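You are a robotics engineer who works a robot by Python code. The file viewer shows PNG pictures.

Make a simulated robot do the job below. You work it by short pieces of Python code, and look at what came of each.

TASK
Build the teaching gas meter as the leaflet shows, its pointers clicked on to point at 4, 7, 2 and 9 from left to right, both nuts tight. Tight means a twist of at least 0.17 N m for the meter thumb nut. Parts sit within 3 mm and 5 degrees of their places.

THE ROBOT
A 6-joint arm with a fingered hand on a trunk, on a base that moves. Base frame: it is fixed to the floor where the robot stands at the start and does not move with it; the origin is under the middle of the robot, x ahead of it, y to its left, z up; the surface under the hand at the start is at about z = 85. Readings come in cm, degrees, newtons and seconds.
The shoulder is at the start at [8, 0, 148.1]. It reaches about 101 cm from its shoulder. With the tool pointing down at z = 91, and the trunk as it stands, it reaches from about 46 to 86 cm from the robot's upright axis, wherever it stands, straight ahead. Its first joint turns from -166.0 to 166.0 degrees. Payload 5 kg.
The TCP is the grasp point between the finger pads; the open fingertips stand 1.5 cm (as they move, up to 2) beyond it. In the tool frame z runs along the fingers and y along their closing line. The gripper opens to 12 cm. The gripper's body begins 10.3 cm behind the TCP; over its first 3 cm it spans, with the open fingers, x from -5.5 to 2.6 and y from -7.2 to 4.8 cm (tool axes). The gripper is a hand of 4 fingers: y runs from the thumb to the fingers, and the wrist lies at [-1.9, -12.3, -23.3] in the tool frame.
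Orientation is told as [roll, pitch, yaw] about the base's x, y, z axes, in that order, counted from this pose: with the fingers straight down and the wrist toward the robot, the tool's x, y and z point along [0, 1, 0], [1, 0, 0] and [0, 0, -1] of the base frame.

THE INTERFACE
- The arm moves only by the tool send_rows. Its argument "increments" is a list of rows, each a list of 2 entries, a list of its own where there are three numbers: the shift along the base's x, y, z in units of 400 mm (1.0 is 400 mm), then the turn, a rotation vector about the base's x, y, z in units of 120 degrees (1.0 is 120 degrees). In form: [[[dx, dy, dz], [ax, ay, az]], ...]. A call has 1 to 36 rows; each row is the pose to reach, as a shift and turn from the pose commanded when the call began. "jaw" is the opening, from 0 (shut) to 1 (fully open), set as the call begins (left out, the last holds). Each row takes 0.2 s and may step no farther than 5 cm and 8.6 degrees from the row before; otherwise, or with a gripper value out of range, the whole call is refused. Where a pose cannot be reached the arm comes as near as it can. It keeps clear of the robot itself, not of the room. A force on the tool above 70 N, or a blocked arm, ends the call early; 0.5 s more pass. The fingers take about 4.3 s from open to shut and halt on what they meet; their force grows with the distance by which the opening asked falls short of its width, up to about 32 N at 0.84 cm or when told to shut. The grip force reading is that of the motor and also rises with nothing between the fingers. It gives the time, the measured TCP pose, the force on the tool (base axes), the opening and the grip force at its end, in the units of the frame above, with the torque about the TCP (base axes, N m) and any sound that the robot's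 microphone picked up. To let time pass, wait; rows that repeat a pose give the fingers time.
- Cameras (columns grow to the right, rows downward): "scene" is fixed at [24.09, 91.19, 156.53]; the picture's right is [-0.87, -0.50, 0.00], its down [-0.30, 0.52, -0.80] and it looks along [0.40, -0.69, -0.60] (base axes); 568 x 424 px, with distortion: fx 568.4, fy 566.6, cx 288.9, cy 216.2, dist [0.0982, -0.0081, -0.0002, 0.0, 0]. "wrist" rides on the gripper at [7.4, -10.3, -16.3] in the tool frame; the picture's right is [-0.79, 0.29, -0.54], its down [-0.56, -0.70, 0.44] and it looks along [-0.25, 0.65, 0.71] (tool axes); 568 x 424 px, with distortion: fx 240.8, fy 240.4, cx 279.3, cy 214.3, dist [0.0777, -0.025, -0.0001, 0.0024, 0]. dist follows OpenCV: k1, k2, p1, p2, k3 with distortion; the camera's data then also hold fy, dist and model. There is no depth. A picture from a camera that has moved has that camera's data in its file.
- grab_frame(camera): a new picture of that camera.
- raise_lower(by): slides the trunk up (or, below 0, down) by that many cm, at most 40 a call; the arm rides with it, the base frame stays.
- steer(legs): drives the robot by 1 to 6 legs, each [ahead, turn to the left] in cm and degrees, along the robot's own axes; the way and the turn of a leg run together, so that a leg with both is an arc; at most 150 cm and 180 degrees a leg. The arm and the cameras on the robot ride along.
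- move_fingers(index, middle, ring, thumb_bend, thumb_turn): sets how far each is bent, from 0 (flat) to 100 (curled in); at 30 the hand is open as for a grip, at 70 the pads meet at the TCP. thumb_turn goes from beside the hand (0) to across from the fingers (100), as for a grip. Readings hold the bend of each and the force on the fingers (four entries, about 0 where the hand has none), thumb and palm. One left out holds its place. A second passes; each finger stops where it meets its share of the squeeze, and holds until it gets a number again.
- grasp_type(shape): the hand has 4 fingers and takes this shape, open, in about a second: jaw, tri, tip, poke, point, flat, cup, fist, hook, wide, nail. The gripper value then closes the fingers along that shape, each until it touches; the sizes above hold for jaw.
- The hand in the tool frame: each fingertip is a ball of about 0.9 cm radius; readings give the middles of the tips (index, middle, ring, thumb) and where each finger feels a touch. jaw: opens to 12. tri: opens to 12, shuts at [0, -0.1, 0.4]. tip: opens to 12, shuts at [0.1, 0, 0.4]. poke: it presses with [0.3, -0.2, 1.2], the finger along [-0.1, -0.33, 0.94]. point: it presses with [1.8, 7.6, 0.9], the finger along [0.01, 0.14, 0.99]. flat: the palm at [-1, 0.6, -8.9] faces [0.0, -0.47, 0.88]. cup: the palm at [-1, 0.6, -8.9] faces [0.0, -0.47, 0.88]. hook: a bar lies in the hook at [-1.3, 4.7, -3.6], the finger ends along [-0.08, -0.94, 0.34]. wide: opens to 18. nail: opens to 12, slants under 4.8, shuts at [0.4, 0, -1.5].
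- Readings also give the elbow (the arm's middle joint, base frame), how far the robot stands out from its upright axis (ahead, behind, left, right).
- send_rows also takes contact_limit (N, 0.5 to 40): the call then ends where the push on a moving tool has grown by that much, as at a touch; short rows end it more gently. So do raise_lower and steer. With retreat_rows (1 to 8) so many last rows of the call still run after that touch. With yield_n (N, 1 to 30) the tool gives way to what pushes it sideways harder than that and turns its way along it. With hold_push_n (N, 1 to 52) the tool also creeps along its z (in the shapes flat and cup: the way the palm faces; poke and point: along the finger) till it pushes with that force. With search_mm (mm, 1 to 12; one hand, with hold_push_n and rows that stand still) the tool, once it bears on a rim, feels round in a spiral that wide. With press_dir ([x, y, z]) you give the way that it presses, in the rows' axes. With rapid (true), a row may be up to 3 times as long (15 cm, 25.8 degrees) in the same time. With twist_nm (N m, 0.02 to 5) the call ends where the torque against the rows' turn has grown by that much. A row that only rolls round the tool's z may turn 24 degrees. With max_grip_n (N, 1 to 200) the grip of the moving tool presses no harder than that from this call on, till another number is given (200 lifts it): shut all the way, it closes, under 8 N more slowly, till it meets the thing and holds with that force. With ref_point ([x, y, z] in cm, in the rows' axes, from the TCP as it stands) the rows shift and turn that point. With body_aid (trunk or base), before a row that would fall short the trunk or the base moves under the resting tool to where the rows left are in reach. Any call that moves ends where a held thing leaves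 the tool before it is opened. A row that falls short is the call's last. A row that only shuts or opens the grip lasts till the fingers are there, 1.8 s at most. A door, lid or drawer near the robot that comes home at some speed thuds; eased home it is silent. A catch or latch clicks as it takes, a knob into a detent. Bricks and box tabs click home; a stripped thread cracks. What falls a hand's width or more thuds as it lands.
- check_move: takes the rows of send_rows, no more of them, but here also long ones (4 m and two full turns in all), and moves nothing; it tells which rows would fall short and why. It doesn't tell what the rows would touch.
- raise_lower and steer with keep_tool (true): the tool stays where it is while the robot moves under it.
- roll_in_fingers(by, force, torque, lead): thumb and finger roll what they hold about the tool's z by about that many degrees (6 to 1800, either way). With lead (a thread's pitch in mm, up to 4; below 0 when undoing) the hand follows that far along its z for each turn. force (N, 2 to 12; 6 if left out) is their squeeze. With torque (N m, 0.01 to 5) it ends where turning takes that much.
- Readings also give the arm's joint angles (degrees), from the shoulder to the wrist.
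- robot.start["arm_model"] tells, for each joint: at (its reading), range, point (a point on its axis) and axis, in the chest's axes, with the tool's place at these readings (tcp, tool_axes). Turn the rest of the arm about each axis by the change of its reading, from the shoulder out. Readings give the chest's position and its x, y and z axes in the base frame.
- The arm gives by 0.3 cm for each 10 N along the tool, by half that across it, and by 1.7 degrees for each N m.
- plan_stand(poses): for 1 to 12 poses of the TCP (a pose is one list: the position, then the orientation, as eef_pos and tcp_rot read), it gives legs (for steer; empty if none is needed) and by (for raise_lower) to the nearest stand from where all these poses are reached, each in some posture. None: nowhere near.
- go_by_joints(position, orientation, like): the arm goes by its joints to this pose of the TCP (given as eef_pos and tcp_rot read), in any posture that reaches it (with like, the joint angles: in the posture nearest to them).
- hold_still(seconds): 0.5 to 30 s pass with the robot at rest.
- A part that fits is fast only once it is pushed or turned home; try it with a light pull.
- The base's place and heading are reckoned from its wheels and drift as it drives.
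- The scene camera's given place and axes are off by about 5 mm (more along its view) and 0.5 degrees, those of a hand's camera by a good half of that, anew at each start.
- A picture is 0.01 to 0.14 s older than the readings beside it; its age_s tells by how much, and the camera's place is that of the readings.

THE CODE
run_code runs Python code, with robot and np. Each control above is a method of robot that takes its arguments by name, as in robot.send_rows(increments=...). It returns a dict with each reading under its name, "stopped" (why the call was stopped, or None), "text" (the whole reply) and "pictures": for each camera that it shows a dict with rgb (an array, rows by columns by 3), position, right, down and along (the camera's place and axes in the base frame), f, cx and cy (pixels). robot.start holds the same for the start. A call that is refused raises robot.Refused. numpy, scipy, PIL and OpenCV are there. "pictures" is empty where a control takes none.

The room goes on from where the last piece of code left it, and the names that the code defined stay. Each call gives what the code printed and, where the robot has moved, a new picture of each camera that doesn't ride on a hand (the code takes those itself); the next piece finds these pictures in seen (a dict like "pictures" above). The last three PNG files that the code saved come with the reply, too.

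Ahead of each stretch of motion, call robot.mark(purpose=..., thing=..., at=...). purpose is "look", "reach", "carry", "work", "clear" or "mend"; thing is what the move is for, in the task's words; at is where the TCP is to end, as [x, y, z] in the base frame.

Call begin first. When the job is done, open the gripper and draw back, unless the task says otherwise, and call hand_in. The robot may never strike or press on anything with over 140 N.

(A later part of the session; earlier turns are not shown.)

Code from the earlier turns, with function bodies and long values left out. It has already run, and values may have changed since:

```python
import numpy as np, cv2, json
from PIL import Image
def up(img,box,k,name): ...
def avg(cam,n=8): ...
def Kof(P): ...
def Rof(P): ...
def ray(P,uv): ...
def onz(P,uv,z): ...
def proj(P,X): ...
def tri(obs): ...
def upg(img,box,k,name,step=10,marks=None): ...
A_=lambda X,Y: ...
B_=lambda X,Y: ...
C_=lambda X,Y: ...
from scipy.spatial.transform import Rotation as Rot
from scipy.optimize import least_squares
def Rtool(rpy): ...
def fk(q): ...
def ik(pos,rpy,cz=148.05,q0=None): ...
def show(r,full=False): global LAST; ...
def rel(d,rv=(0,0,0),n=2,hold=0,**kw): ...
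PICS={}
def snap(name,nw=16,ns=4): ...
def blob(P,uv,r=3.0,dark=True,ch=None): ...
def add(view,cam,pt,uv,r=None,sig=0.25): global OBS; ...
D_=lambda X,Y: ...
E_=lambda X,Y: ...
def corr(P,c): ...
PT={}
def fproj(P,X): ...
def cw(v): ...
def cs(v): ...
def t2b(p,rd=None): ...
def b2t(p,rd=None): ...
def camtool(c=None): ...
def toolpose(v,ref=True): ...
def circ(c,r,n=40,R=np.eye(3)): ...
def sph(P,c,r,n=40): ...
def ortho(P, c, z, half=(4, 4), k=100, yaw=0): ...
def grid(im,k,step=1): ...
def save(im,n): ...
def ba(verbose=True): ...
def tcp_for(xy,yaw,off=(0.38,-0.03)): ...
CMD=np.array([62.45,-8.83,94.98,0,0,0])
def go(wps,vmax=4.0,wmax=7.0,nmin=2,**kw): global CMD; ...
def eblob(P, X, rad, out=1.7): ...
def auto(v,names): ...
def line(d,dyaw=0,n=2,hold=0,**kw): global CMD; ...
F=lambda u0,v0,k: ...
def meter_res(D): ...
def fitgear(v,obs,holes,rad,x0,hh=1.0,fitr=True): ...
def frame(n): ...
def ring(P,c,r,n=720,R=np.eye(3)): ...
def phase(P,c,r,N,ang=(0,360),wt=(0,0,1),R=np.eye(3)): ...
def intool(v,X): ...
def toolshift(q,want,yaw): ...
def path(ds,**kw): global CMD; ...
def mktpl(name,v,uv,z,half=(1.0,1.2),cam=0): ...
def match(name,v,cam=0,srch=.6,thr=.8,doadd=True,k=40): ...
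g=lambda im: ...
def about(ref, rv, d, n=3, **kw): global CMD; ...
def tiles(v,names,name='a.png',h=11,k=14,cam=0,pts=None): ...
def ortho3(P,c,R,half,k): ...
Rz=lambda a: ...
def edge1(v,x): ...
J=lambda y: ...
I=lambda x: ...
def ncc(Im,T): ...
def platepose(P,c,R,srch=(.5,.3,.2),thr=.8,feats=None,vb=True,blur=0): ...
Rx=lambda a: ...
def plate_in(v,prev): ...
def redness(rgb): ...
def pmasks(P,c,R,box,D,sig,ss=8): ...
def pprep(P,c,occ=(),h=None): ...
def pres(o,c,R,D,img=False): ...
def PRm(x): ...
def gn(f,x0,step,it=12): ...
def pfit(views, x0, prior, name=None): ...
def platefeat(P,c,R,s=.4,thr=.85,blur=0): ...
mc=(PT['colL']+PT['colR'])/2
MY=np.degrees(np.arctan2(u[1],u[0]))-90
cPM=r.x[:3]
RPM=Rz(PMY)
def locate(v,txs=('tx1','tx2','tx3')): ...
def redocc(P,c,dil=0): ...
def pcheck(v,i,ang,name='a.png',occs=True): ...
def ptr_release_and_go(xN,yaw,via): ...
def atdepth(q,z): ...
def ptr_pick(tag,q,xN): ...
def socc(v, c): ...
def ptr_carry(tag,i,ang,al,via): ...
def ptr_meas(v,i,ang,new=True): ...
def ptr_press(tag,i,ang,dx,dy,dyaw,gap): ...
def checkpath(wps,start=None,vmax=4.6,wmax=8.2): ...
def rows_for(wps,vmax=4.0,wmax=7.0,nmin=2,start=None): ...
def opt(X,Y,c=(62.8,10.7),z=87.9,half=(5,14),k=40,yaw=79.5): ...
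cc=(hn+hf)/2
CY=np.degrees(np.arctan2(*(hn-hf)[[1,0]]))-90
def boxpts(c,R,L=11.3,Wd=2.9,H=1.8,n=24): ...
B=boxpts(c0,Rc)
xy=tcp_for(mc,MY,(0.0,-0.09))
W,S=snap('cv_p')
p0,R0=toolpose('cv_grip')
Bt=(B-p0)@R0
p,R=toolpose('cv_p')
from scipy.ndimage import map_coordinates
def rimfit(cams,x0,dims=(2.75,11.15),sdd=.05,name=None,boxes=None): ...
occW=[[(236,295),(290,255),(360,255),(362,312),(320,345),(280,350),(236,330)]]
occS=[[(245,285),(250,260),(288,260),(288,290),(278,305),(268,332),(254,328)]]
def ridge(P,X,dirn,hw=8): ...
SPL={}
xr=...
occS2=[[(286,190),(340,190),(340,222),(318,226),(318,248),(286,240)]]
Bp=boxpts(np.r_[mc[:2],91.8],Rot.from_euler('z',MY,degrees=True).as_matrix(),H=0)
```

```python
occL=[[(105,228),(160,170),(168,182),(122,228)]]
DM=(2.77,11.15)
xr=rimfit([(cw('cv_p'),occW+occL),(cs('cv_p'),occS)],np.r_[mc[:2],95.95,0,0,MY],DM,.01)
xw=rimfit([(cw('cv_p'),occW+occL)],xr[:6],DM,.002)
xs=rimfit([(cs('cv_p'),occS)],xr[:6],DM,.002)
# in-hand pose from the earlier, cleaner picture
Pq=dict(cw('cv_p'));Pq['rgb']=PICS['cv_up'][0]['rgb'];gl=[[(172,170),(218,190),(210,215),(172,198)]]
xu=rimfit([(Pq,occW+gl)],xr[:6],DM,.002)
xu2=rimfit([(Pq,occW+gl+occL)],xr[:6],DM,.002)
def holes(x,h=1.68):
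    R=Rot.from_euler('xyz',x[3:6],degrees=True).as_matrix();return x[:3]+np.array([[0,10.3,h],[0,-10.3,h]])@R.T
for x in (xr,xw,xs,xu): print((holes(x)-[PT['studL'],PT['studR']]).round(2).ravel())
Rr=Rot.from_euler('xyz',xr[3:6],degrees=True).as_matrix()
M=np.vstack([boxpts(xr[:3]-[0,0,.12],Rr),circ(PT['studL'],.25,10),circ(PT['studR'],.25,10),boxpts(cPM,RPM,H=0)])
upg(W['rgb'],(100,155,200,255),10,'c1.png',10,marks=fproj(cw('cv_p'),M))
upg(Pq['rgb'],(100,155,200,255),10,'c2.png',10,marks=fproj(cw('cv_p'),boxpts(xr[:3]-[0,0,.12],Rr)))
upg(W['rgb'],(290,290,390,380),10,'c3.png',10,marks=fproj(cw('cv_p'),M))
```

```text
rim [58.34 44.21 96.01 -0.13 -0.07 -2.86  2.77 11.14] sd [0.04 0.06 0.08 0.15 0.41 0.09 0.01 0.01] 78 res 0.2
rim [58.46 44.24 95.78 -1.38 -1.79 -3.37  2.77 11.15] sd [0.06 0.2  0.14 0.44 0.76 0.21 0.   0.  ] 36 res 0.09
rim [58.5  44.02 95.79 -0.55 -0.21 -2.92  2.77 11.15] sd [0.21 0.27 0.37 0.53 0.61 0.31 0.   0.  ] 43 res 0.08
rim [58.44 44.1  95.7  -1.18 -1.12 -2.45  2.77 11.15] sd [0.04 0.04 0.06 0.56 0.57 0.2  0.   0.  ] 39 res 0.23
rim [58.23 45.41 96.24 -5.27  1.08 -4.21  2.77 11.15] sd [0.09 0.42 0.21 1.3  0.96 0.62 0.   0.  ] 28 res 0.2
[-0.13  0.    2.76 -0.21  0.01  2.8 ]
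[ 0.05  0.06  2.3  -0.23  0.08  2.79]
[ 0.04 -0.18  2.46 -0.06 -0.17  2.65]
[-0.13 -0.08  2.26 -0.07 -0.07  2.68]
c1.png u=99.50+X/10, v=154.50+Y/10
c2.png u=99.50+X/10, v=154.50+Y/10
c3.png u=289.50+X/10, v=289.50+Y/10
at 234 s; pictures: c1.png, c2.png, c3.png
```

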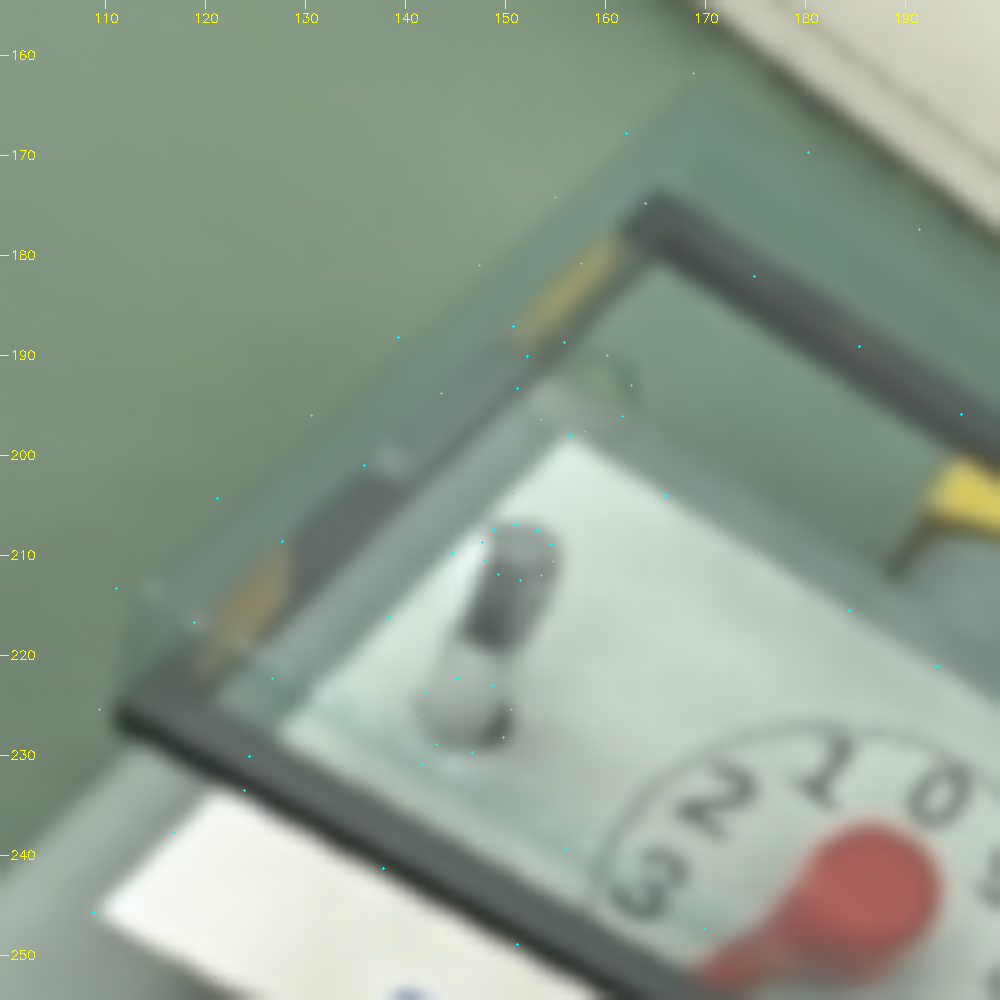

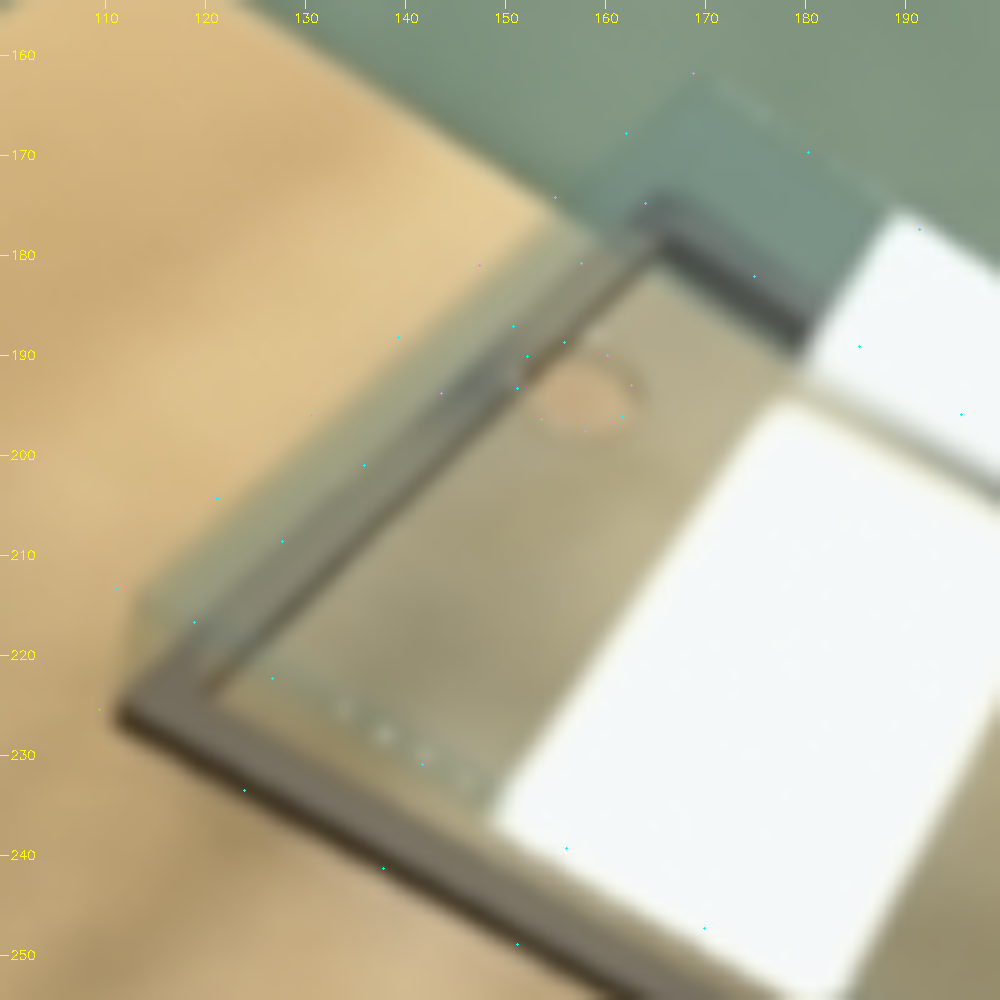

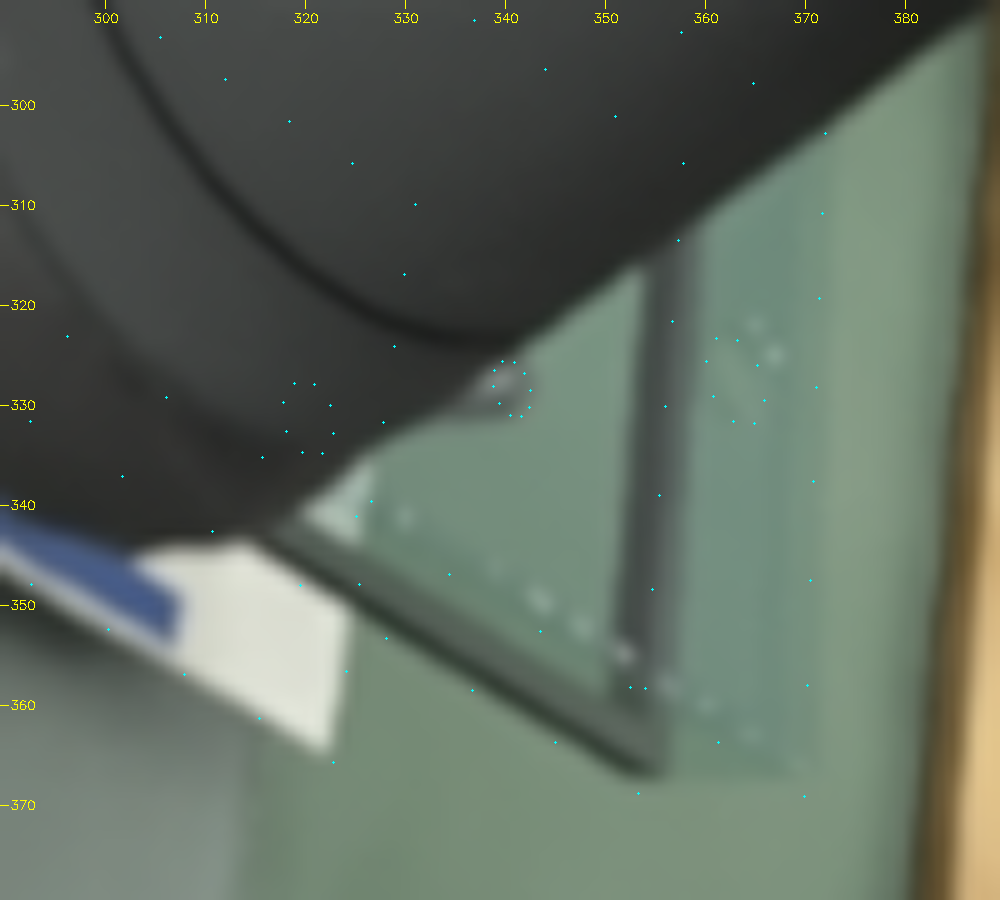

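```python
r=go([[CMD[0]+.10,CMD[1]+.03,95.6,CMD[5]+.2]],vmax=.6,contact_limit=2.5)
W,S=snap('cv_lo')
locate('cv_lo')
occS=[[(243,293),(248,268),(288,268),(288,298),(277,313),(267,340),(252,336)]]
xr=rimfit([(cw('cv_lo'),occW+occL),(cs('cv_lo'),occS)],np.r_[mc[:2],93.85,0,0,MY],DM,.01)
xs=rimfit([(cs('cv_lo'),occS)],xr[:6],DM,.002)
for x in (xr,xs): print((holes(x)-[PT['studL'],PT['studR']]).round(2).ravel())
for z in (95.3,95.5,95.7): print(z,(onz(cw('cv_lo'),[158.0,193.8],z)-PT['studL']).round(2))
M=np.vstack([circ(PT['studL'],.25,10),circ(PT['studR'],.25,10),circ(PT['studL']+[0,0,.6],.36,10),circ(PT['studR']+[0,0,.6],.36,10)])
upg(W['rgb'],(100,155,200,255),10,'c1.png',10,marks=fproj(cw('cv_lo'),M))
upg(W['rgb'],(300,290,400,380),10,'c2.png',10,marks=fproj(cw('cv_lo'),M))
upg(S['rgb'],(160,240,330,410),7,'c3.png',20)
```

```text
t: 236.0; eef_pos: [58.7, 44.11, 95.45]; tcp_rot: [-0.3, -0.1, -2.3]; contact_force: [0.2, -0.9, -0.6]; ft_torque: [-0.04, 0.03, 0.05]; width: 5.24; grasp_force: 11.7; bend: [53.0, 53.0, 100.0, 52.0, 100.0]; finger forces: [5.8, 5.0, 0.1, 0.0, 10.9, 0.0]; fingertips: [[1.14, 3.44, 0.49], [-1.09, 3.46, 0.34], [-3.33, -0.55, -7.82], [0.02, -3.79, 0.38]]; touch: [[1.11, 2.82, 0.53], [-1.1, 2.78, 0.36], -, [-0.04, -3.01, 0.38]]; joints allow a turn about the tool's z of: [60.0, -130.0] | stopped: None
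cmd [58.7  44.24 95.6   0.    0.   -2.44] meas-cmd [ 0.   -0.13 -0.15 -0.3  -0.1   0.14]
tx1 [ 0.05 -0.02] 0.95; tx2 [ 0.04 -0.02] 0.89; tx3 [ 0.04 -0.02] 0.96; 
loc cv_lo 1 4 [-0.03  0.02 -0.03 -0.02  0.03  0.08] res 0.03 tcp [58.66 44.26 95.57]
rim [58.52 44.18 93.87 -0.37 -0.51 -2.67  2.77 11.15] sd [0.03 0.05 0.06 0.13 0.39 0.08 0.01 0.01] 77 res 0.1
rim [58.56 44.15 93.82 -0.34 -0.52 -2.7   2.77 11.15] sd [0.19 0.24 0.35 0.51 0.57 0.28 0.   0.  ] 44 res 0.11
[ 0.   -0.02  0.57 -0.01 -0.02  0.7 ]
[ 0.05 -0.05  0.53  0.02 -0.05  0.64]
95.3 [0.15 0.04 0.39]
95.5 [0.03 0.01 0.59]
95.7 [-0.09 -0.02  0.79]
c1.png u=99.50+X/10, v=154.50+Y/10
c2.png u=299.50+X/10, v=289.50+Y/10
c3.png u=159.50+X/7, v=239.50+Y/7
at 236 s; pictures: scene, c1.png, c2.png, c3.png
```

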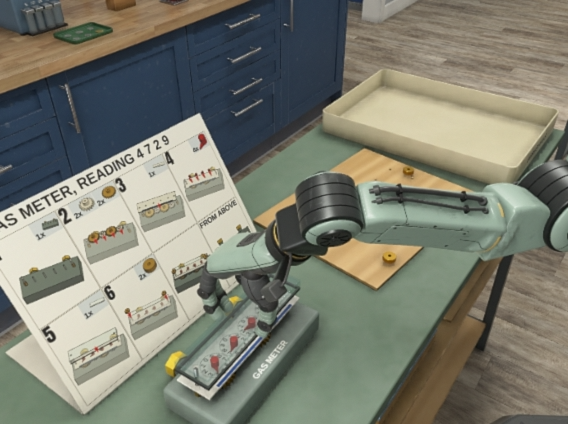

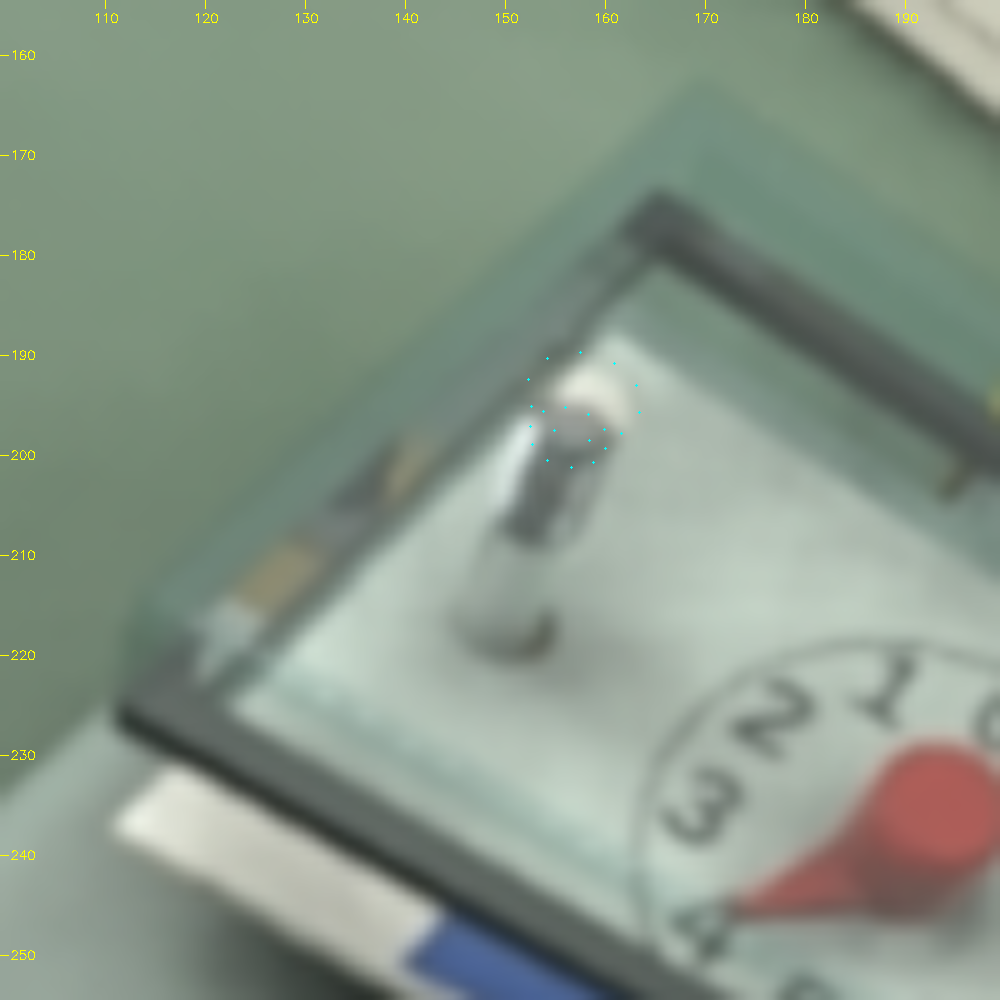

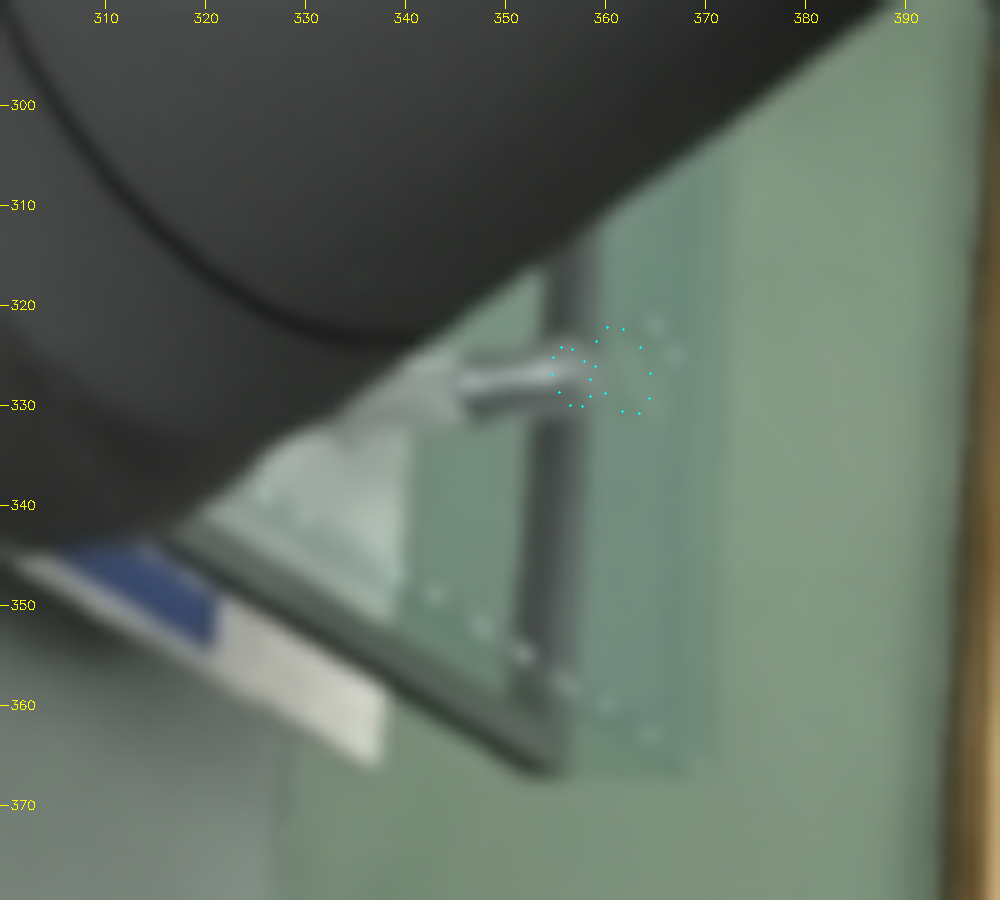

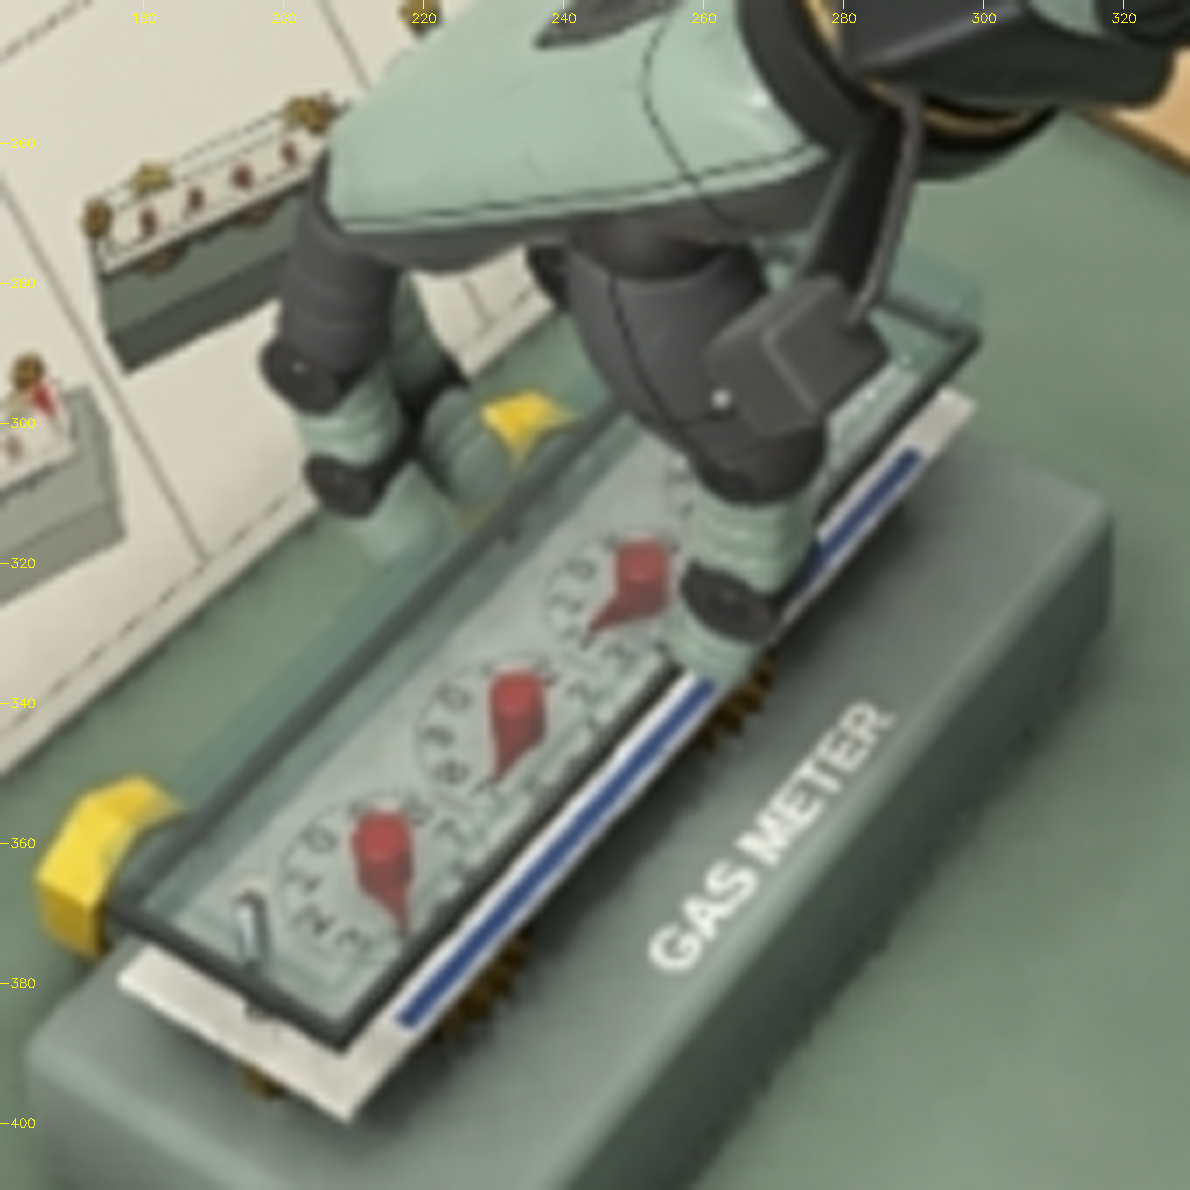

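```python
r=path([[0,.004*i,-.15*i,0] for i in range(1,7)],contact_limit=2.5)
W,S=snap('cv_in')
locate('cv_in')
occS=[[(242,298),(247,268),(288,268),(288,302),(277,318),(267,345),(251,341)]]
xr=rimfit([(cw('cv_in'),occW+occL),(cs('cv_in'),occS)],np.r_[mc[:2],92.95,0,0,MY],DM,.01)
print((holes(xr)-[PT['studL'],PT['studR']]).round(2).ravel())
upg(W['rgb'],(60,130,420,400),3.5,'c1.png',20)
upg(S['rgb'],(160,240,330,410),7,'c3.png',20)
```

```text
t: 237.5; eef_pos: [58.8, 44.29, 94.49]; tcp_rot: [-0.1, -0.1, -2.4]; contact_force: [0.2, 0.1, -0.7]; ft_torque: [0.02, 0.02, 0.02]; width: 5.24; grasp_force: 12.2; bend: [53.0, 53.0, 100.0, 52.0, 100.0]; finger forces: [5.8, 5.1, 0.0, 0.0, 10.8, 0.0]; fingertips: [[1.14, 3.44, 0.49], [-1.09, 3.46, 0.34], [-3.33, -0.55, -7.82], [0.02, -3.79, 0.38]]; touch: [[1.15, 2.82, 0.46], [-1.01, 2.8, 0.44], -, [-0.01, -3.02, 0.35]]; joints allow a turn about the tool's z of: [60.0, -130.0] | stopped: None
cmd [58.7  44.26 94.7   0.    0.   -2.44] meas-cmd [ 0.1   0.03 -0.21 -0.1  -0.1   0.04]
tx1 [ 0.1  -0.13] 0.96; tx2 [ 0.08 -0.14] 0.9; tx3 [ 0.09 -0.15] 0.94; 
loc cv_in 2 5 [-0.12  0.02 -0.06 -0.03  0.07  0.03] res 0.03 tcp [58.65 44.32 94.63]
rim [58.12 44.64 93.49  0.49 -0.41 -2.15  2.76 11.15] sd [0.04 0.05 0.07 0.14 0.42 0.09 0.01 0.01] 80 res 0.15
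[-0.49  0.42  0.35 -0.31  0.41  0.17]
c1.png u=59.50+X/3.5, v=129.50+Y/3.5
c3.png u=159.50+X/7, v=239.50+Y/7
at 237 s; pictures: scene, c1.png, c3.png
```

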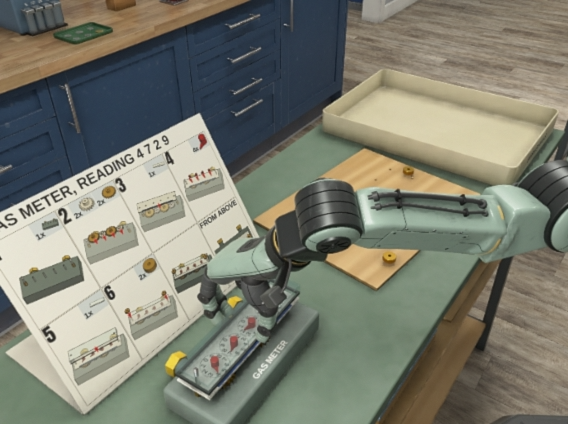

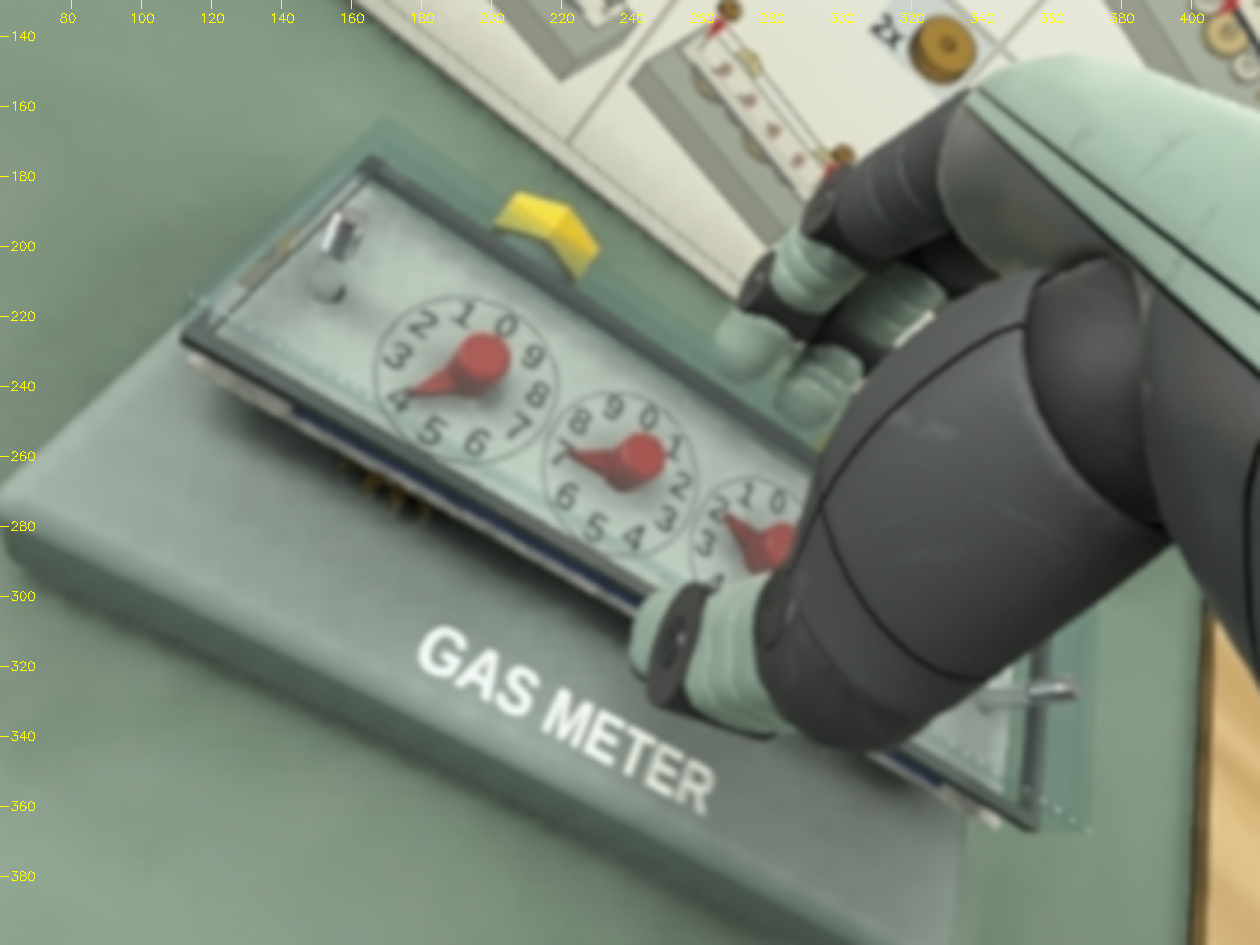

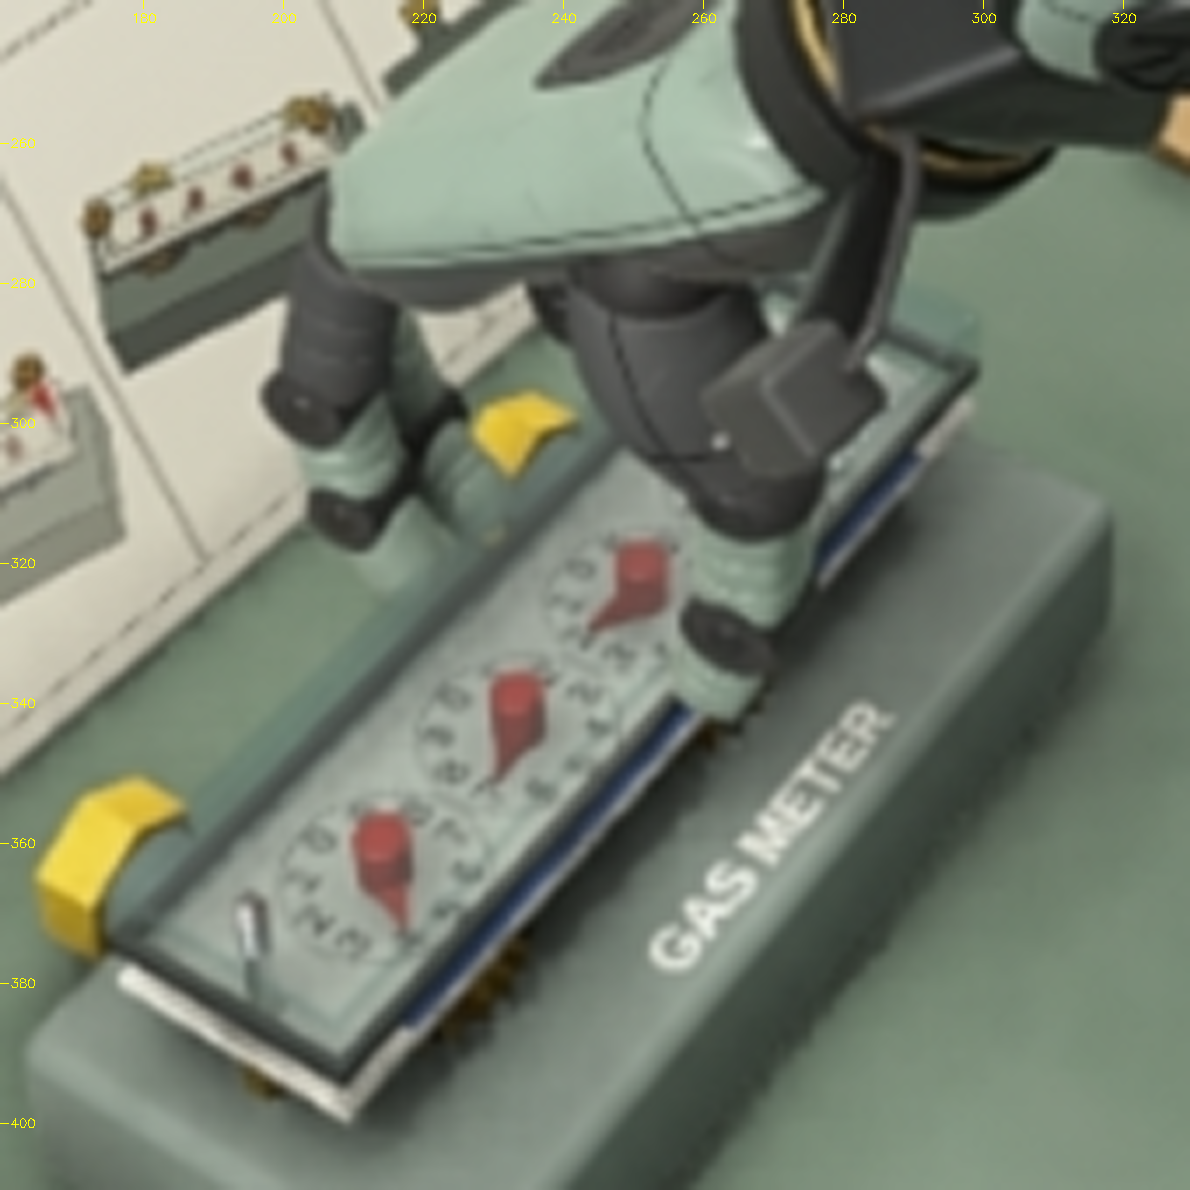

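```python
r=path([[0,0,-z,0] for z in (.25,.5,.7,.85,.97,1.08,1.19,1.3,1.4)],contact_limit=2.5)
W,S=snap('cv_dn')
locate('cv_dn')
upg(W['rgb'],(60,130,420,400),3.5,'c1.png',20)
Bc=boxpts(np.r_[mc[:2],91.8],Rot.from_euler('z',MY,degrees=True).as_matrix())
upg(S['rgb'],(160,240,330,410),7,'c3.png',20,marks=fproj(cs('cv_dn'),Bc))
```

```text
t: 239.6; eef_pos: [58.74, 44.25, 93.69]; tcp_rot: [-0.2, -0.1, -2.4]; contact_force: [0.3, -0.5, 0.6]; ft_torque: [-0.03, 0.02, -0.02]; width: 5.17; grasp_force: 12.1; bend: [53.0, 53.0, 100.0, 53.0, 100.0]; finger forces: [5.7, 5.2, 0.0, 0.1, 10.8, 0.0]; fingertips: [[1.22, 3.46, 0.5], [-1.19, 3.49, 0.48], [-3.33, -0.55, -7.82], [0.02, -3.79, 0.38]]; touch: [[1.25, 2.78, 0.48], [-1.16, 2.81, 0.52], -, [0.01, -2.98, 0.39]]; joints allow a turn about the tool's z of: [60.0, -120.0]; stopped in row 8: the force on the tool changed by as much as was asked; the commanded pose now lies on the row's line, as far along as the tool got | stopped: stopped in row 8: the force on the tool changed by as much as was asked; the commanded pose now lies on the row's line, as far along as the tool got
cmd [58.7  44.26 93.69  0.    0.   -2.44] meas-cmd [ 0.04 -0.01  0.   -0.2  -0.1   0.04]
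tx1 [0.02 0.05] 0.95; tx2 [0.01 0.06] 0.88; tx3 [0.02 0.07] 0.95; 
loc cv_dn 2 5 [ 0.04  0.02 -0.05 -0.02 -0.    0.07] res 0.03 tcp [58.68 44.32 93.69]
c1.png u=59.50+X/3.5, v=129.50+Y/3.5
c3.png u=159.50+X/7, v=239.50+Y/7
at 240 s; pictures: scene, c1.png, c3.png
```

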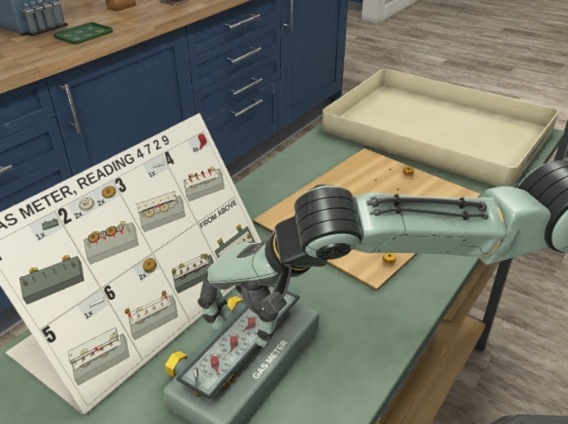

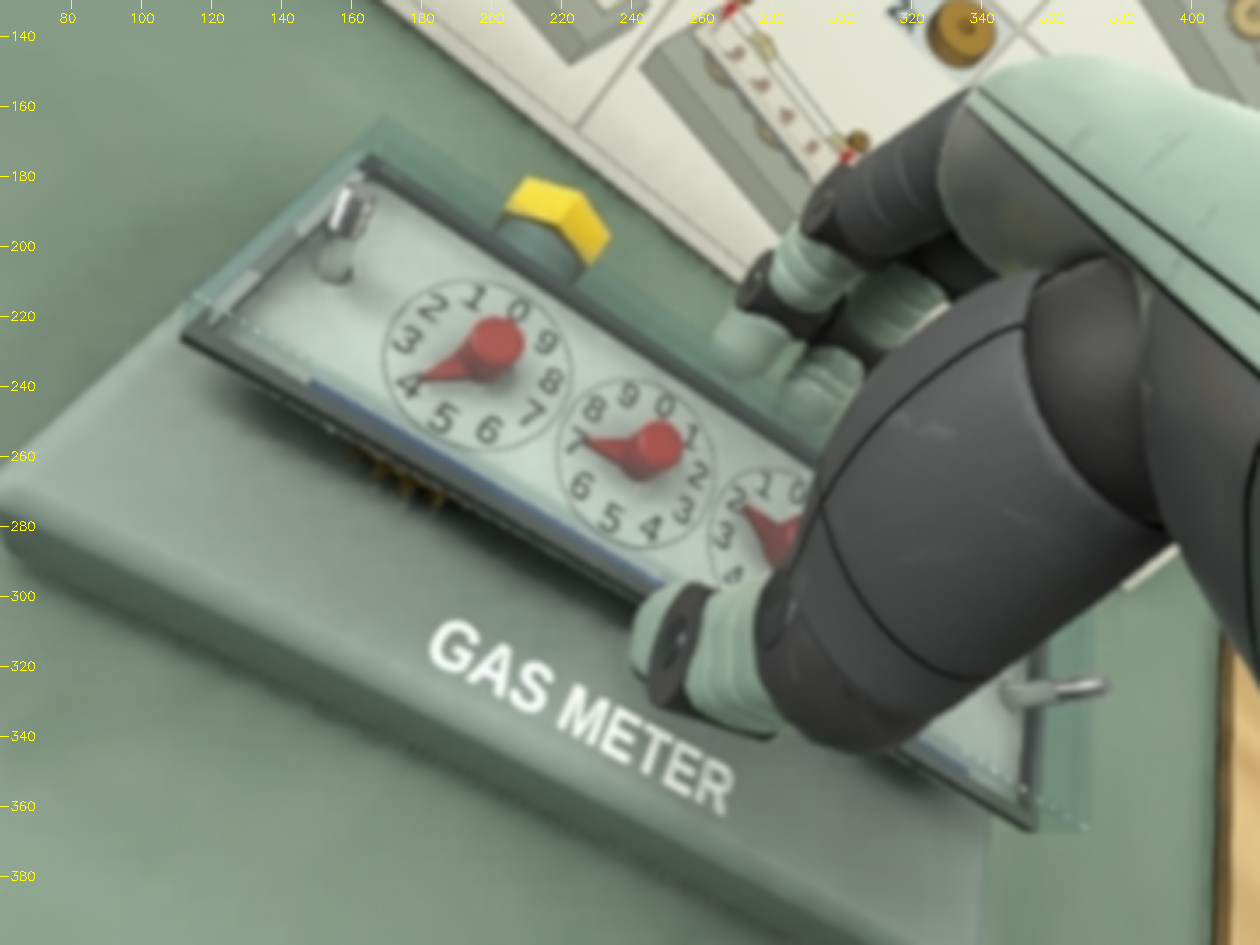

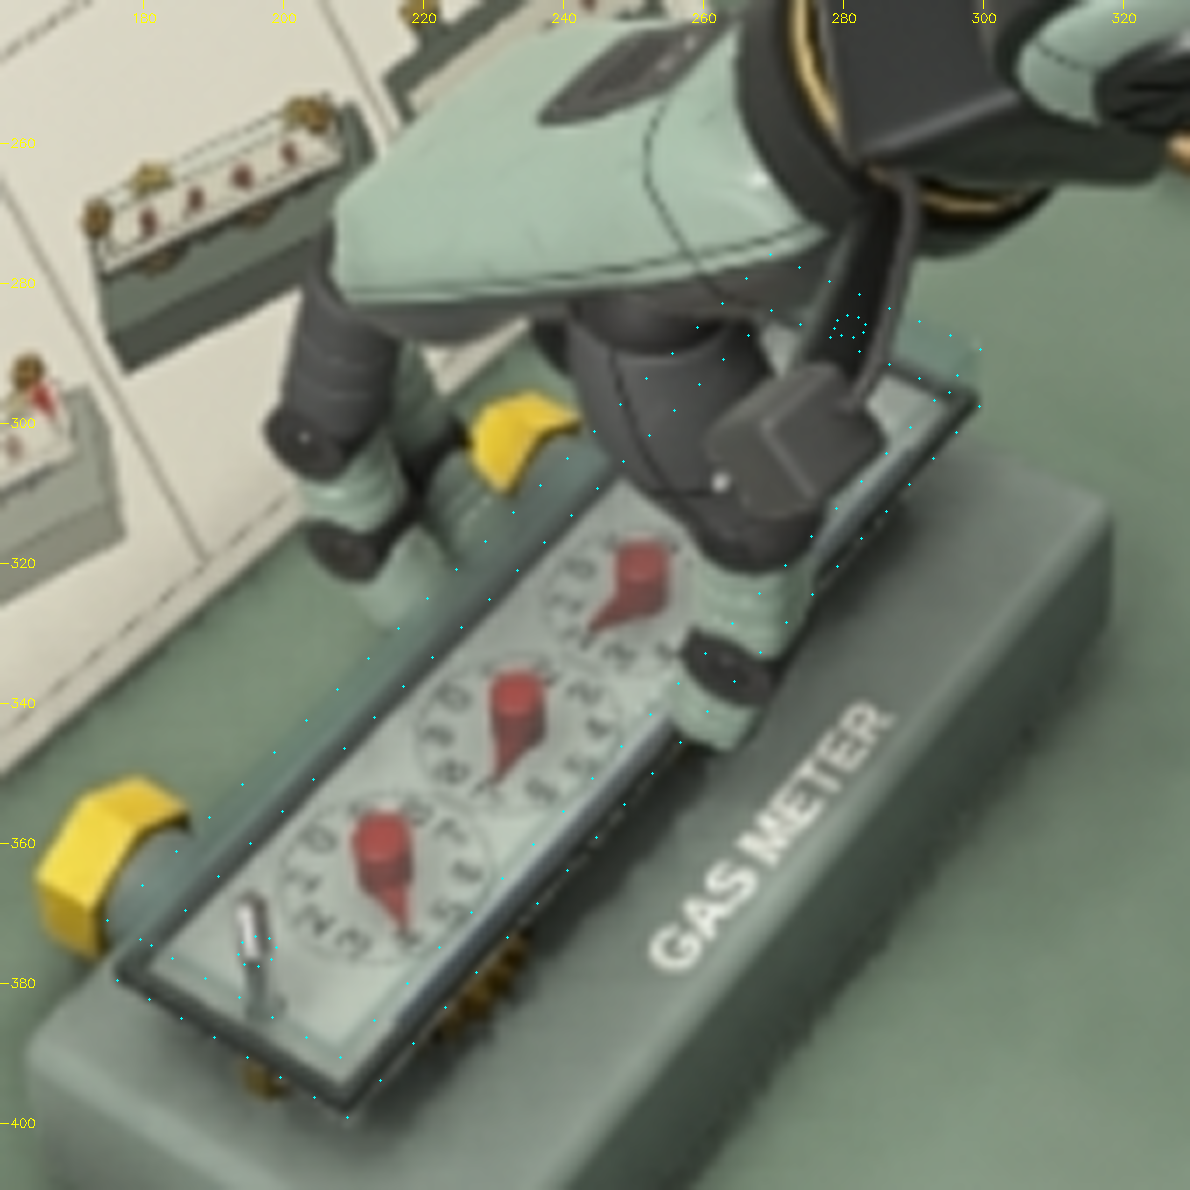

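```python
for v in ['g1_touch','g1_grip','g2_grip','g3_grip','g3_up','g3_up2','g4_grip','pl_grip2','A_grip','B_grip']:
    rd=PICS[v][0]['rd'];print(v,'; '.join(l for l in rd['text'].split('\n') if l.startswith(('eef','width','grasp_f','fingertips','touch','shape','contact'))))
ims=[]
for v in PICS:
    for n in ('nut1','nut2'):
        P=cw(v);X=PT[n];u=fproj(P,X)[0];c=(X-P['position'])@Rof(P).T
        if c[2]>5 and abs(c[0]/c[2])<1.1 and abs(c[1]/c[2])<.85 and 25<u[0]<543 and 25<u[1]<399 and np.linalg.norm(c)<45:
            h=2.2*240/c[2];M=np.array([[h/100,0,u[0]-h],[0,h/100,u[1]-h]]);im=cv2.warpAffine(P['rgb'],M,(200,200),flags=cv2.INTER_CUBIC|cv2.WARP_INVERSE_MAP);cv2.putText(im,v+' '+n,(2,12),0,.45,(255,255,255),1);ims.append(im)
while len(ims)%6: ims.append(ims[0]*0)
Image.fromarray(np.vstack([np.hstack(ims[i:i+6]) for i in range(0,len(ims),6)])).save('c1.png')
```

```text
g1_touch eef_pos: [62.8, -9.16, 85.97]; contact_force: [-0.1, -0.6, 0.9]; width: 2.75; grasp_force: 0.0; shape: nail; fingertips: [[0.38, 2.22, -1.5], [-1.1, -0.37, -5.71], [-3.32, -0.78, -6.67], [0.35, -2.41, -1.58]]; touch: [[0.77, 1.82, -0.61], -, -, -]
g1_grip eef_pos: [62.75, -9.1, 86.01]; contact_force: [-0.5, 0.0, 0.0]; width: 1.0; grasp_force: 10.1; shape: nail; fingertips: [[0.48, 1.17, -1.51], [-1.11, -0.38, -6.68], [-3.32, -0.71, -7.51], [0.31, -1.64, -1.68]]; touch: [[0.38, 0.59, -1.37], -, -, [0.31, -0.91, -1.48]]
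g2_grip eef_pos: [66.2, -1.65, 85.29]; contact_force: [-1.4, 0.6, 2.4]; width: 3.16; grasp_force: 6.7; shape: nail; fingertips: [[0.36, 2.36, -1.5], [-1.06, -0.3, -6.93], [-3.28, -0.6, -7.73], [0.32, -2.68, -1.59]]; touch: [[0.17, 1.78, -0.89], -, -, [0.07, -2.05, -0.81]]
g3_grip eef_pos: [66.99, -17.27, 85.71]; contact_force: [-0.1, -0.3, 2.7]; width: 4.91; grasp_force: 10.0; shape: nail; fingertips: [[0.39, 3.3, -1.49], [-1.04, -0.53, -6.65], [-3.34, -0.66, -7.34], [0.15, -3.39, -1.37]]; touch: [[-0.13, 2.78, -0.74], -, -, [0.1, -2.79, -0.58]]
g3_up eef_pos: [67.03, -17.25, 86.84]; contact_force: [-0.6, -0.3, -1.7]; width: 4.9; grasp_force: 9.9; shape: nail; fingertips: [[0.39, 3.3, -1.49], [-1.17, -0.27, -6.8], [-3.36, -0.64, -7.76], [0.15, -3.39, -1.37]]; touch: [[-0.18, 2.77, -0.7], -, -, [-0.25, -2.79, -0.45]]
g3_up2 eef_pos: [67.05, -17.16, 87.97]; contact_force: [-0.9, 0.1, -0.8]; width: 4.9; grasp_force: 10.1; shape: nail; fingertips: [[0.39, 3.3, -1.49], [-1.17, -0.27, -6.8], [-3.36, -0.64, -7.76], [0.15, -3.39, -1.37]]; touch: [[-0.19, 2.8, -0.69], -, -, [-0.17, -2.79, -0.39]]
g4_grip eef_pos: [69.51, -8.95, 85.51]; contact_force: [0.8, 0.8, 3.1]; width: 3.1; grasp_force: 7.2; shape: nail; fingertips: [[0.33, 2.49, -1.47], [-1.07, -0.4, -6.77], [-3.27, -0.68, -7.55], [0.29, -2.67, -1.57]]; touch: [[0.03, 1.88, -0.9], -, -, [0.09, -1.98, -0.84]]
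pl_grip2 eef_pos: [52.01, -4.81, 85.57]; contact_force: [0.8, -0.5, 2.9]; width: 5.06; grasp_force: 10.4; shape: nail; fingertips: [[0.23, 3.4, -1.18], [-1.15, -0.52, -6.58], [-3.32, -0.65, -7.32], [0.22, -3.55, -1.4]]; touch: [[-0.31, 2.9, -0.46], -, -, [-0.25, -2.79, -0.23]]
A_grip eef_pos: [60.67, 4.37, 87.48]; contact_force: [-0.2, -0.2, 0.7]; width: 0.75; grasp_force: 5.6; shape: tip; fingertips: [[0.21, 1.31, 0.54], [-1.15, -0.38, -5.72], [-3.38, -0.82, -6.58], [0.0, -1.34, 0.33]]; touch: [[0.21, 0.85, 0.7], -, -, [0.1, -0.59, 0.41]]
B_grip eef_pos: [69.94, 2.79, 87.47]; contact_force: [0.0, -0.3, 1.0]; width: 0.65; grasp_force: 4.4; shape: tip; fingertips: [[0.31, 1.23, 0.57], [-1.1, -0.36, -6.58], [-3.29, -0.61, -7.45], [-0.02, -1.48, 0.31]]; touch: [[0.36, 0.56, 0.66], -, -, [0.07, -0.61, 0.45]]
at 240 s; pictures: c1.png
```

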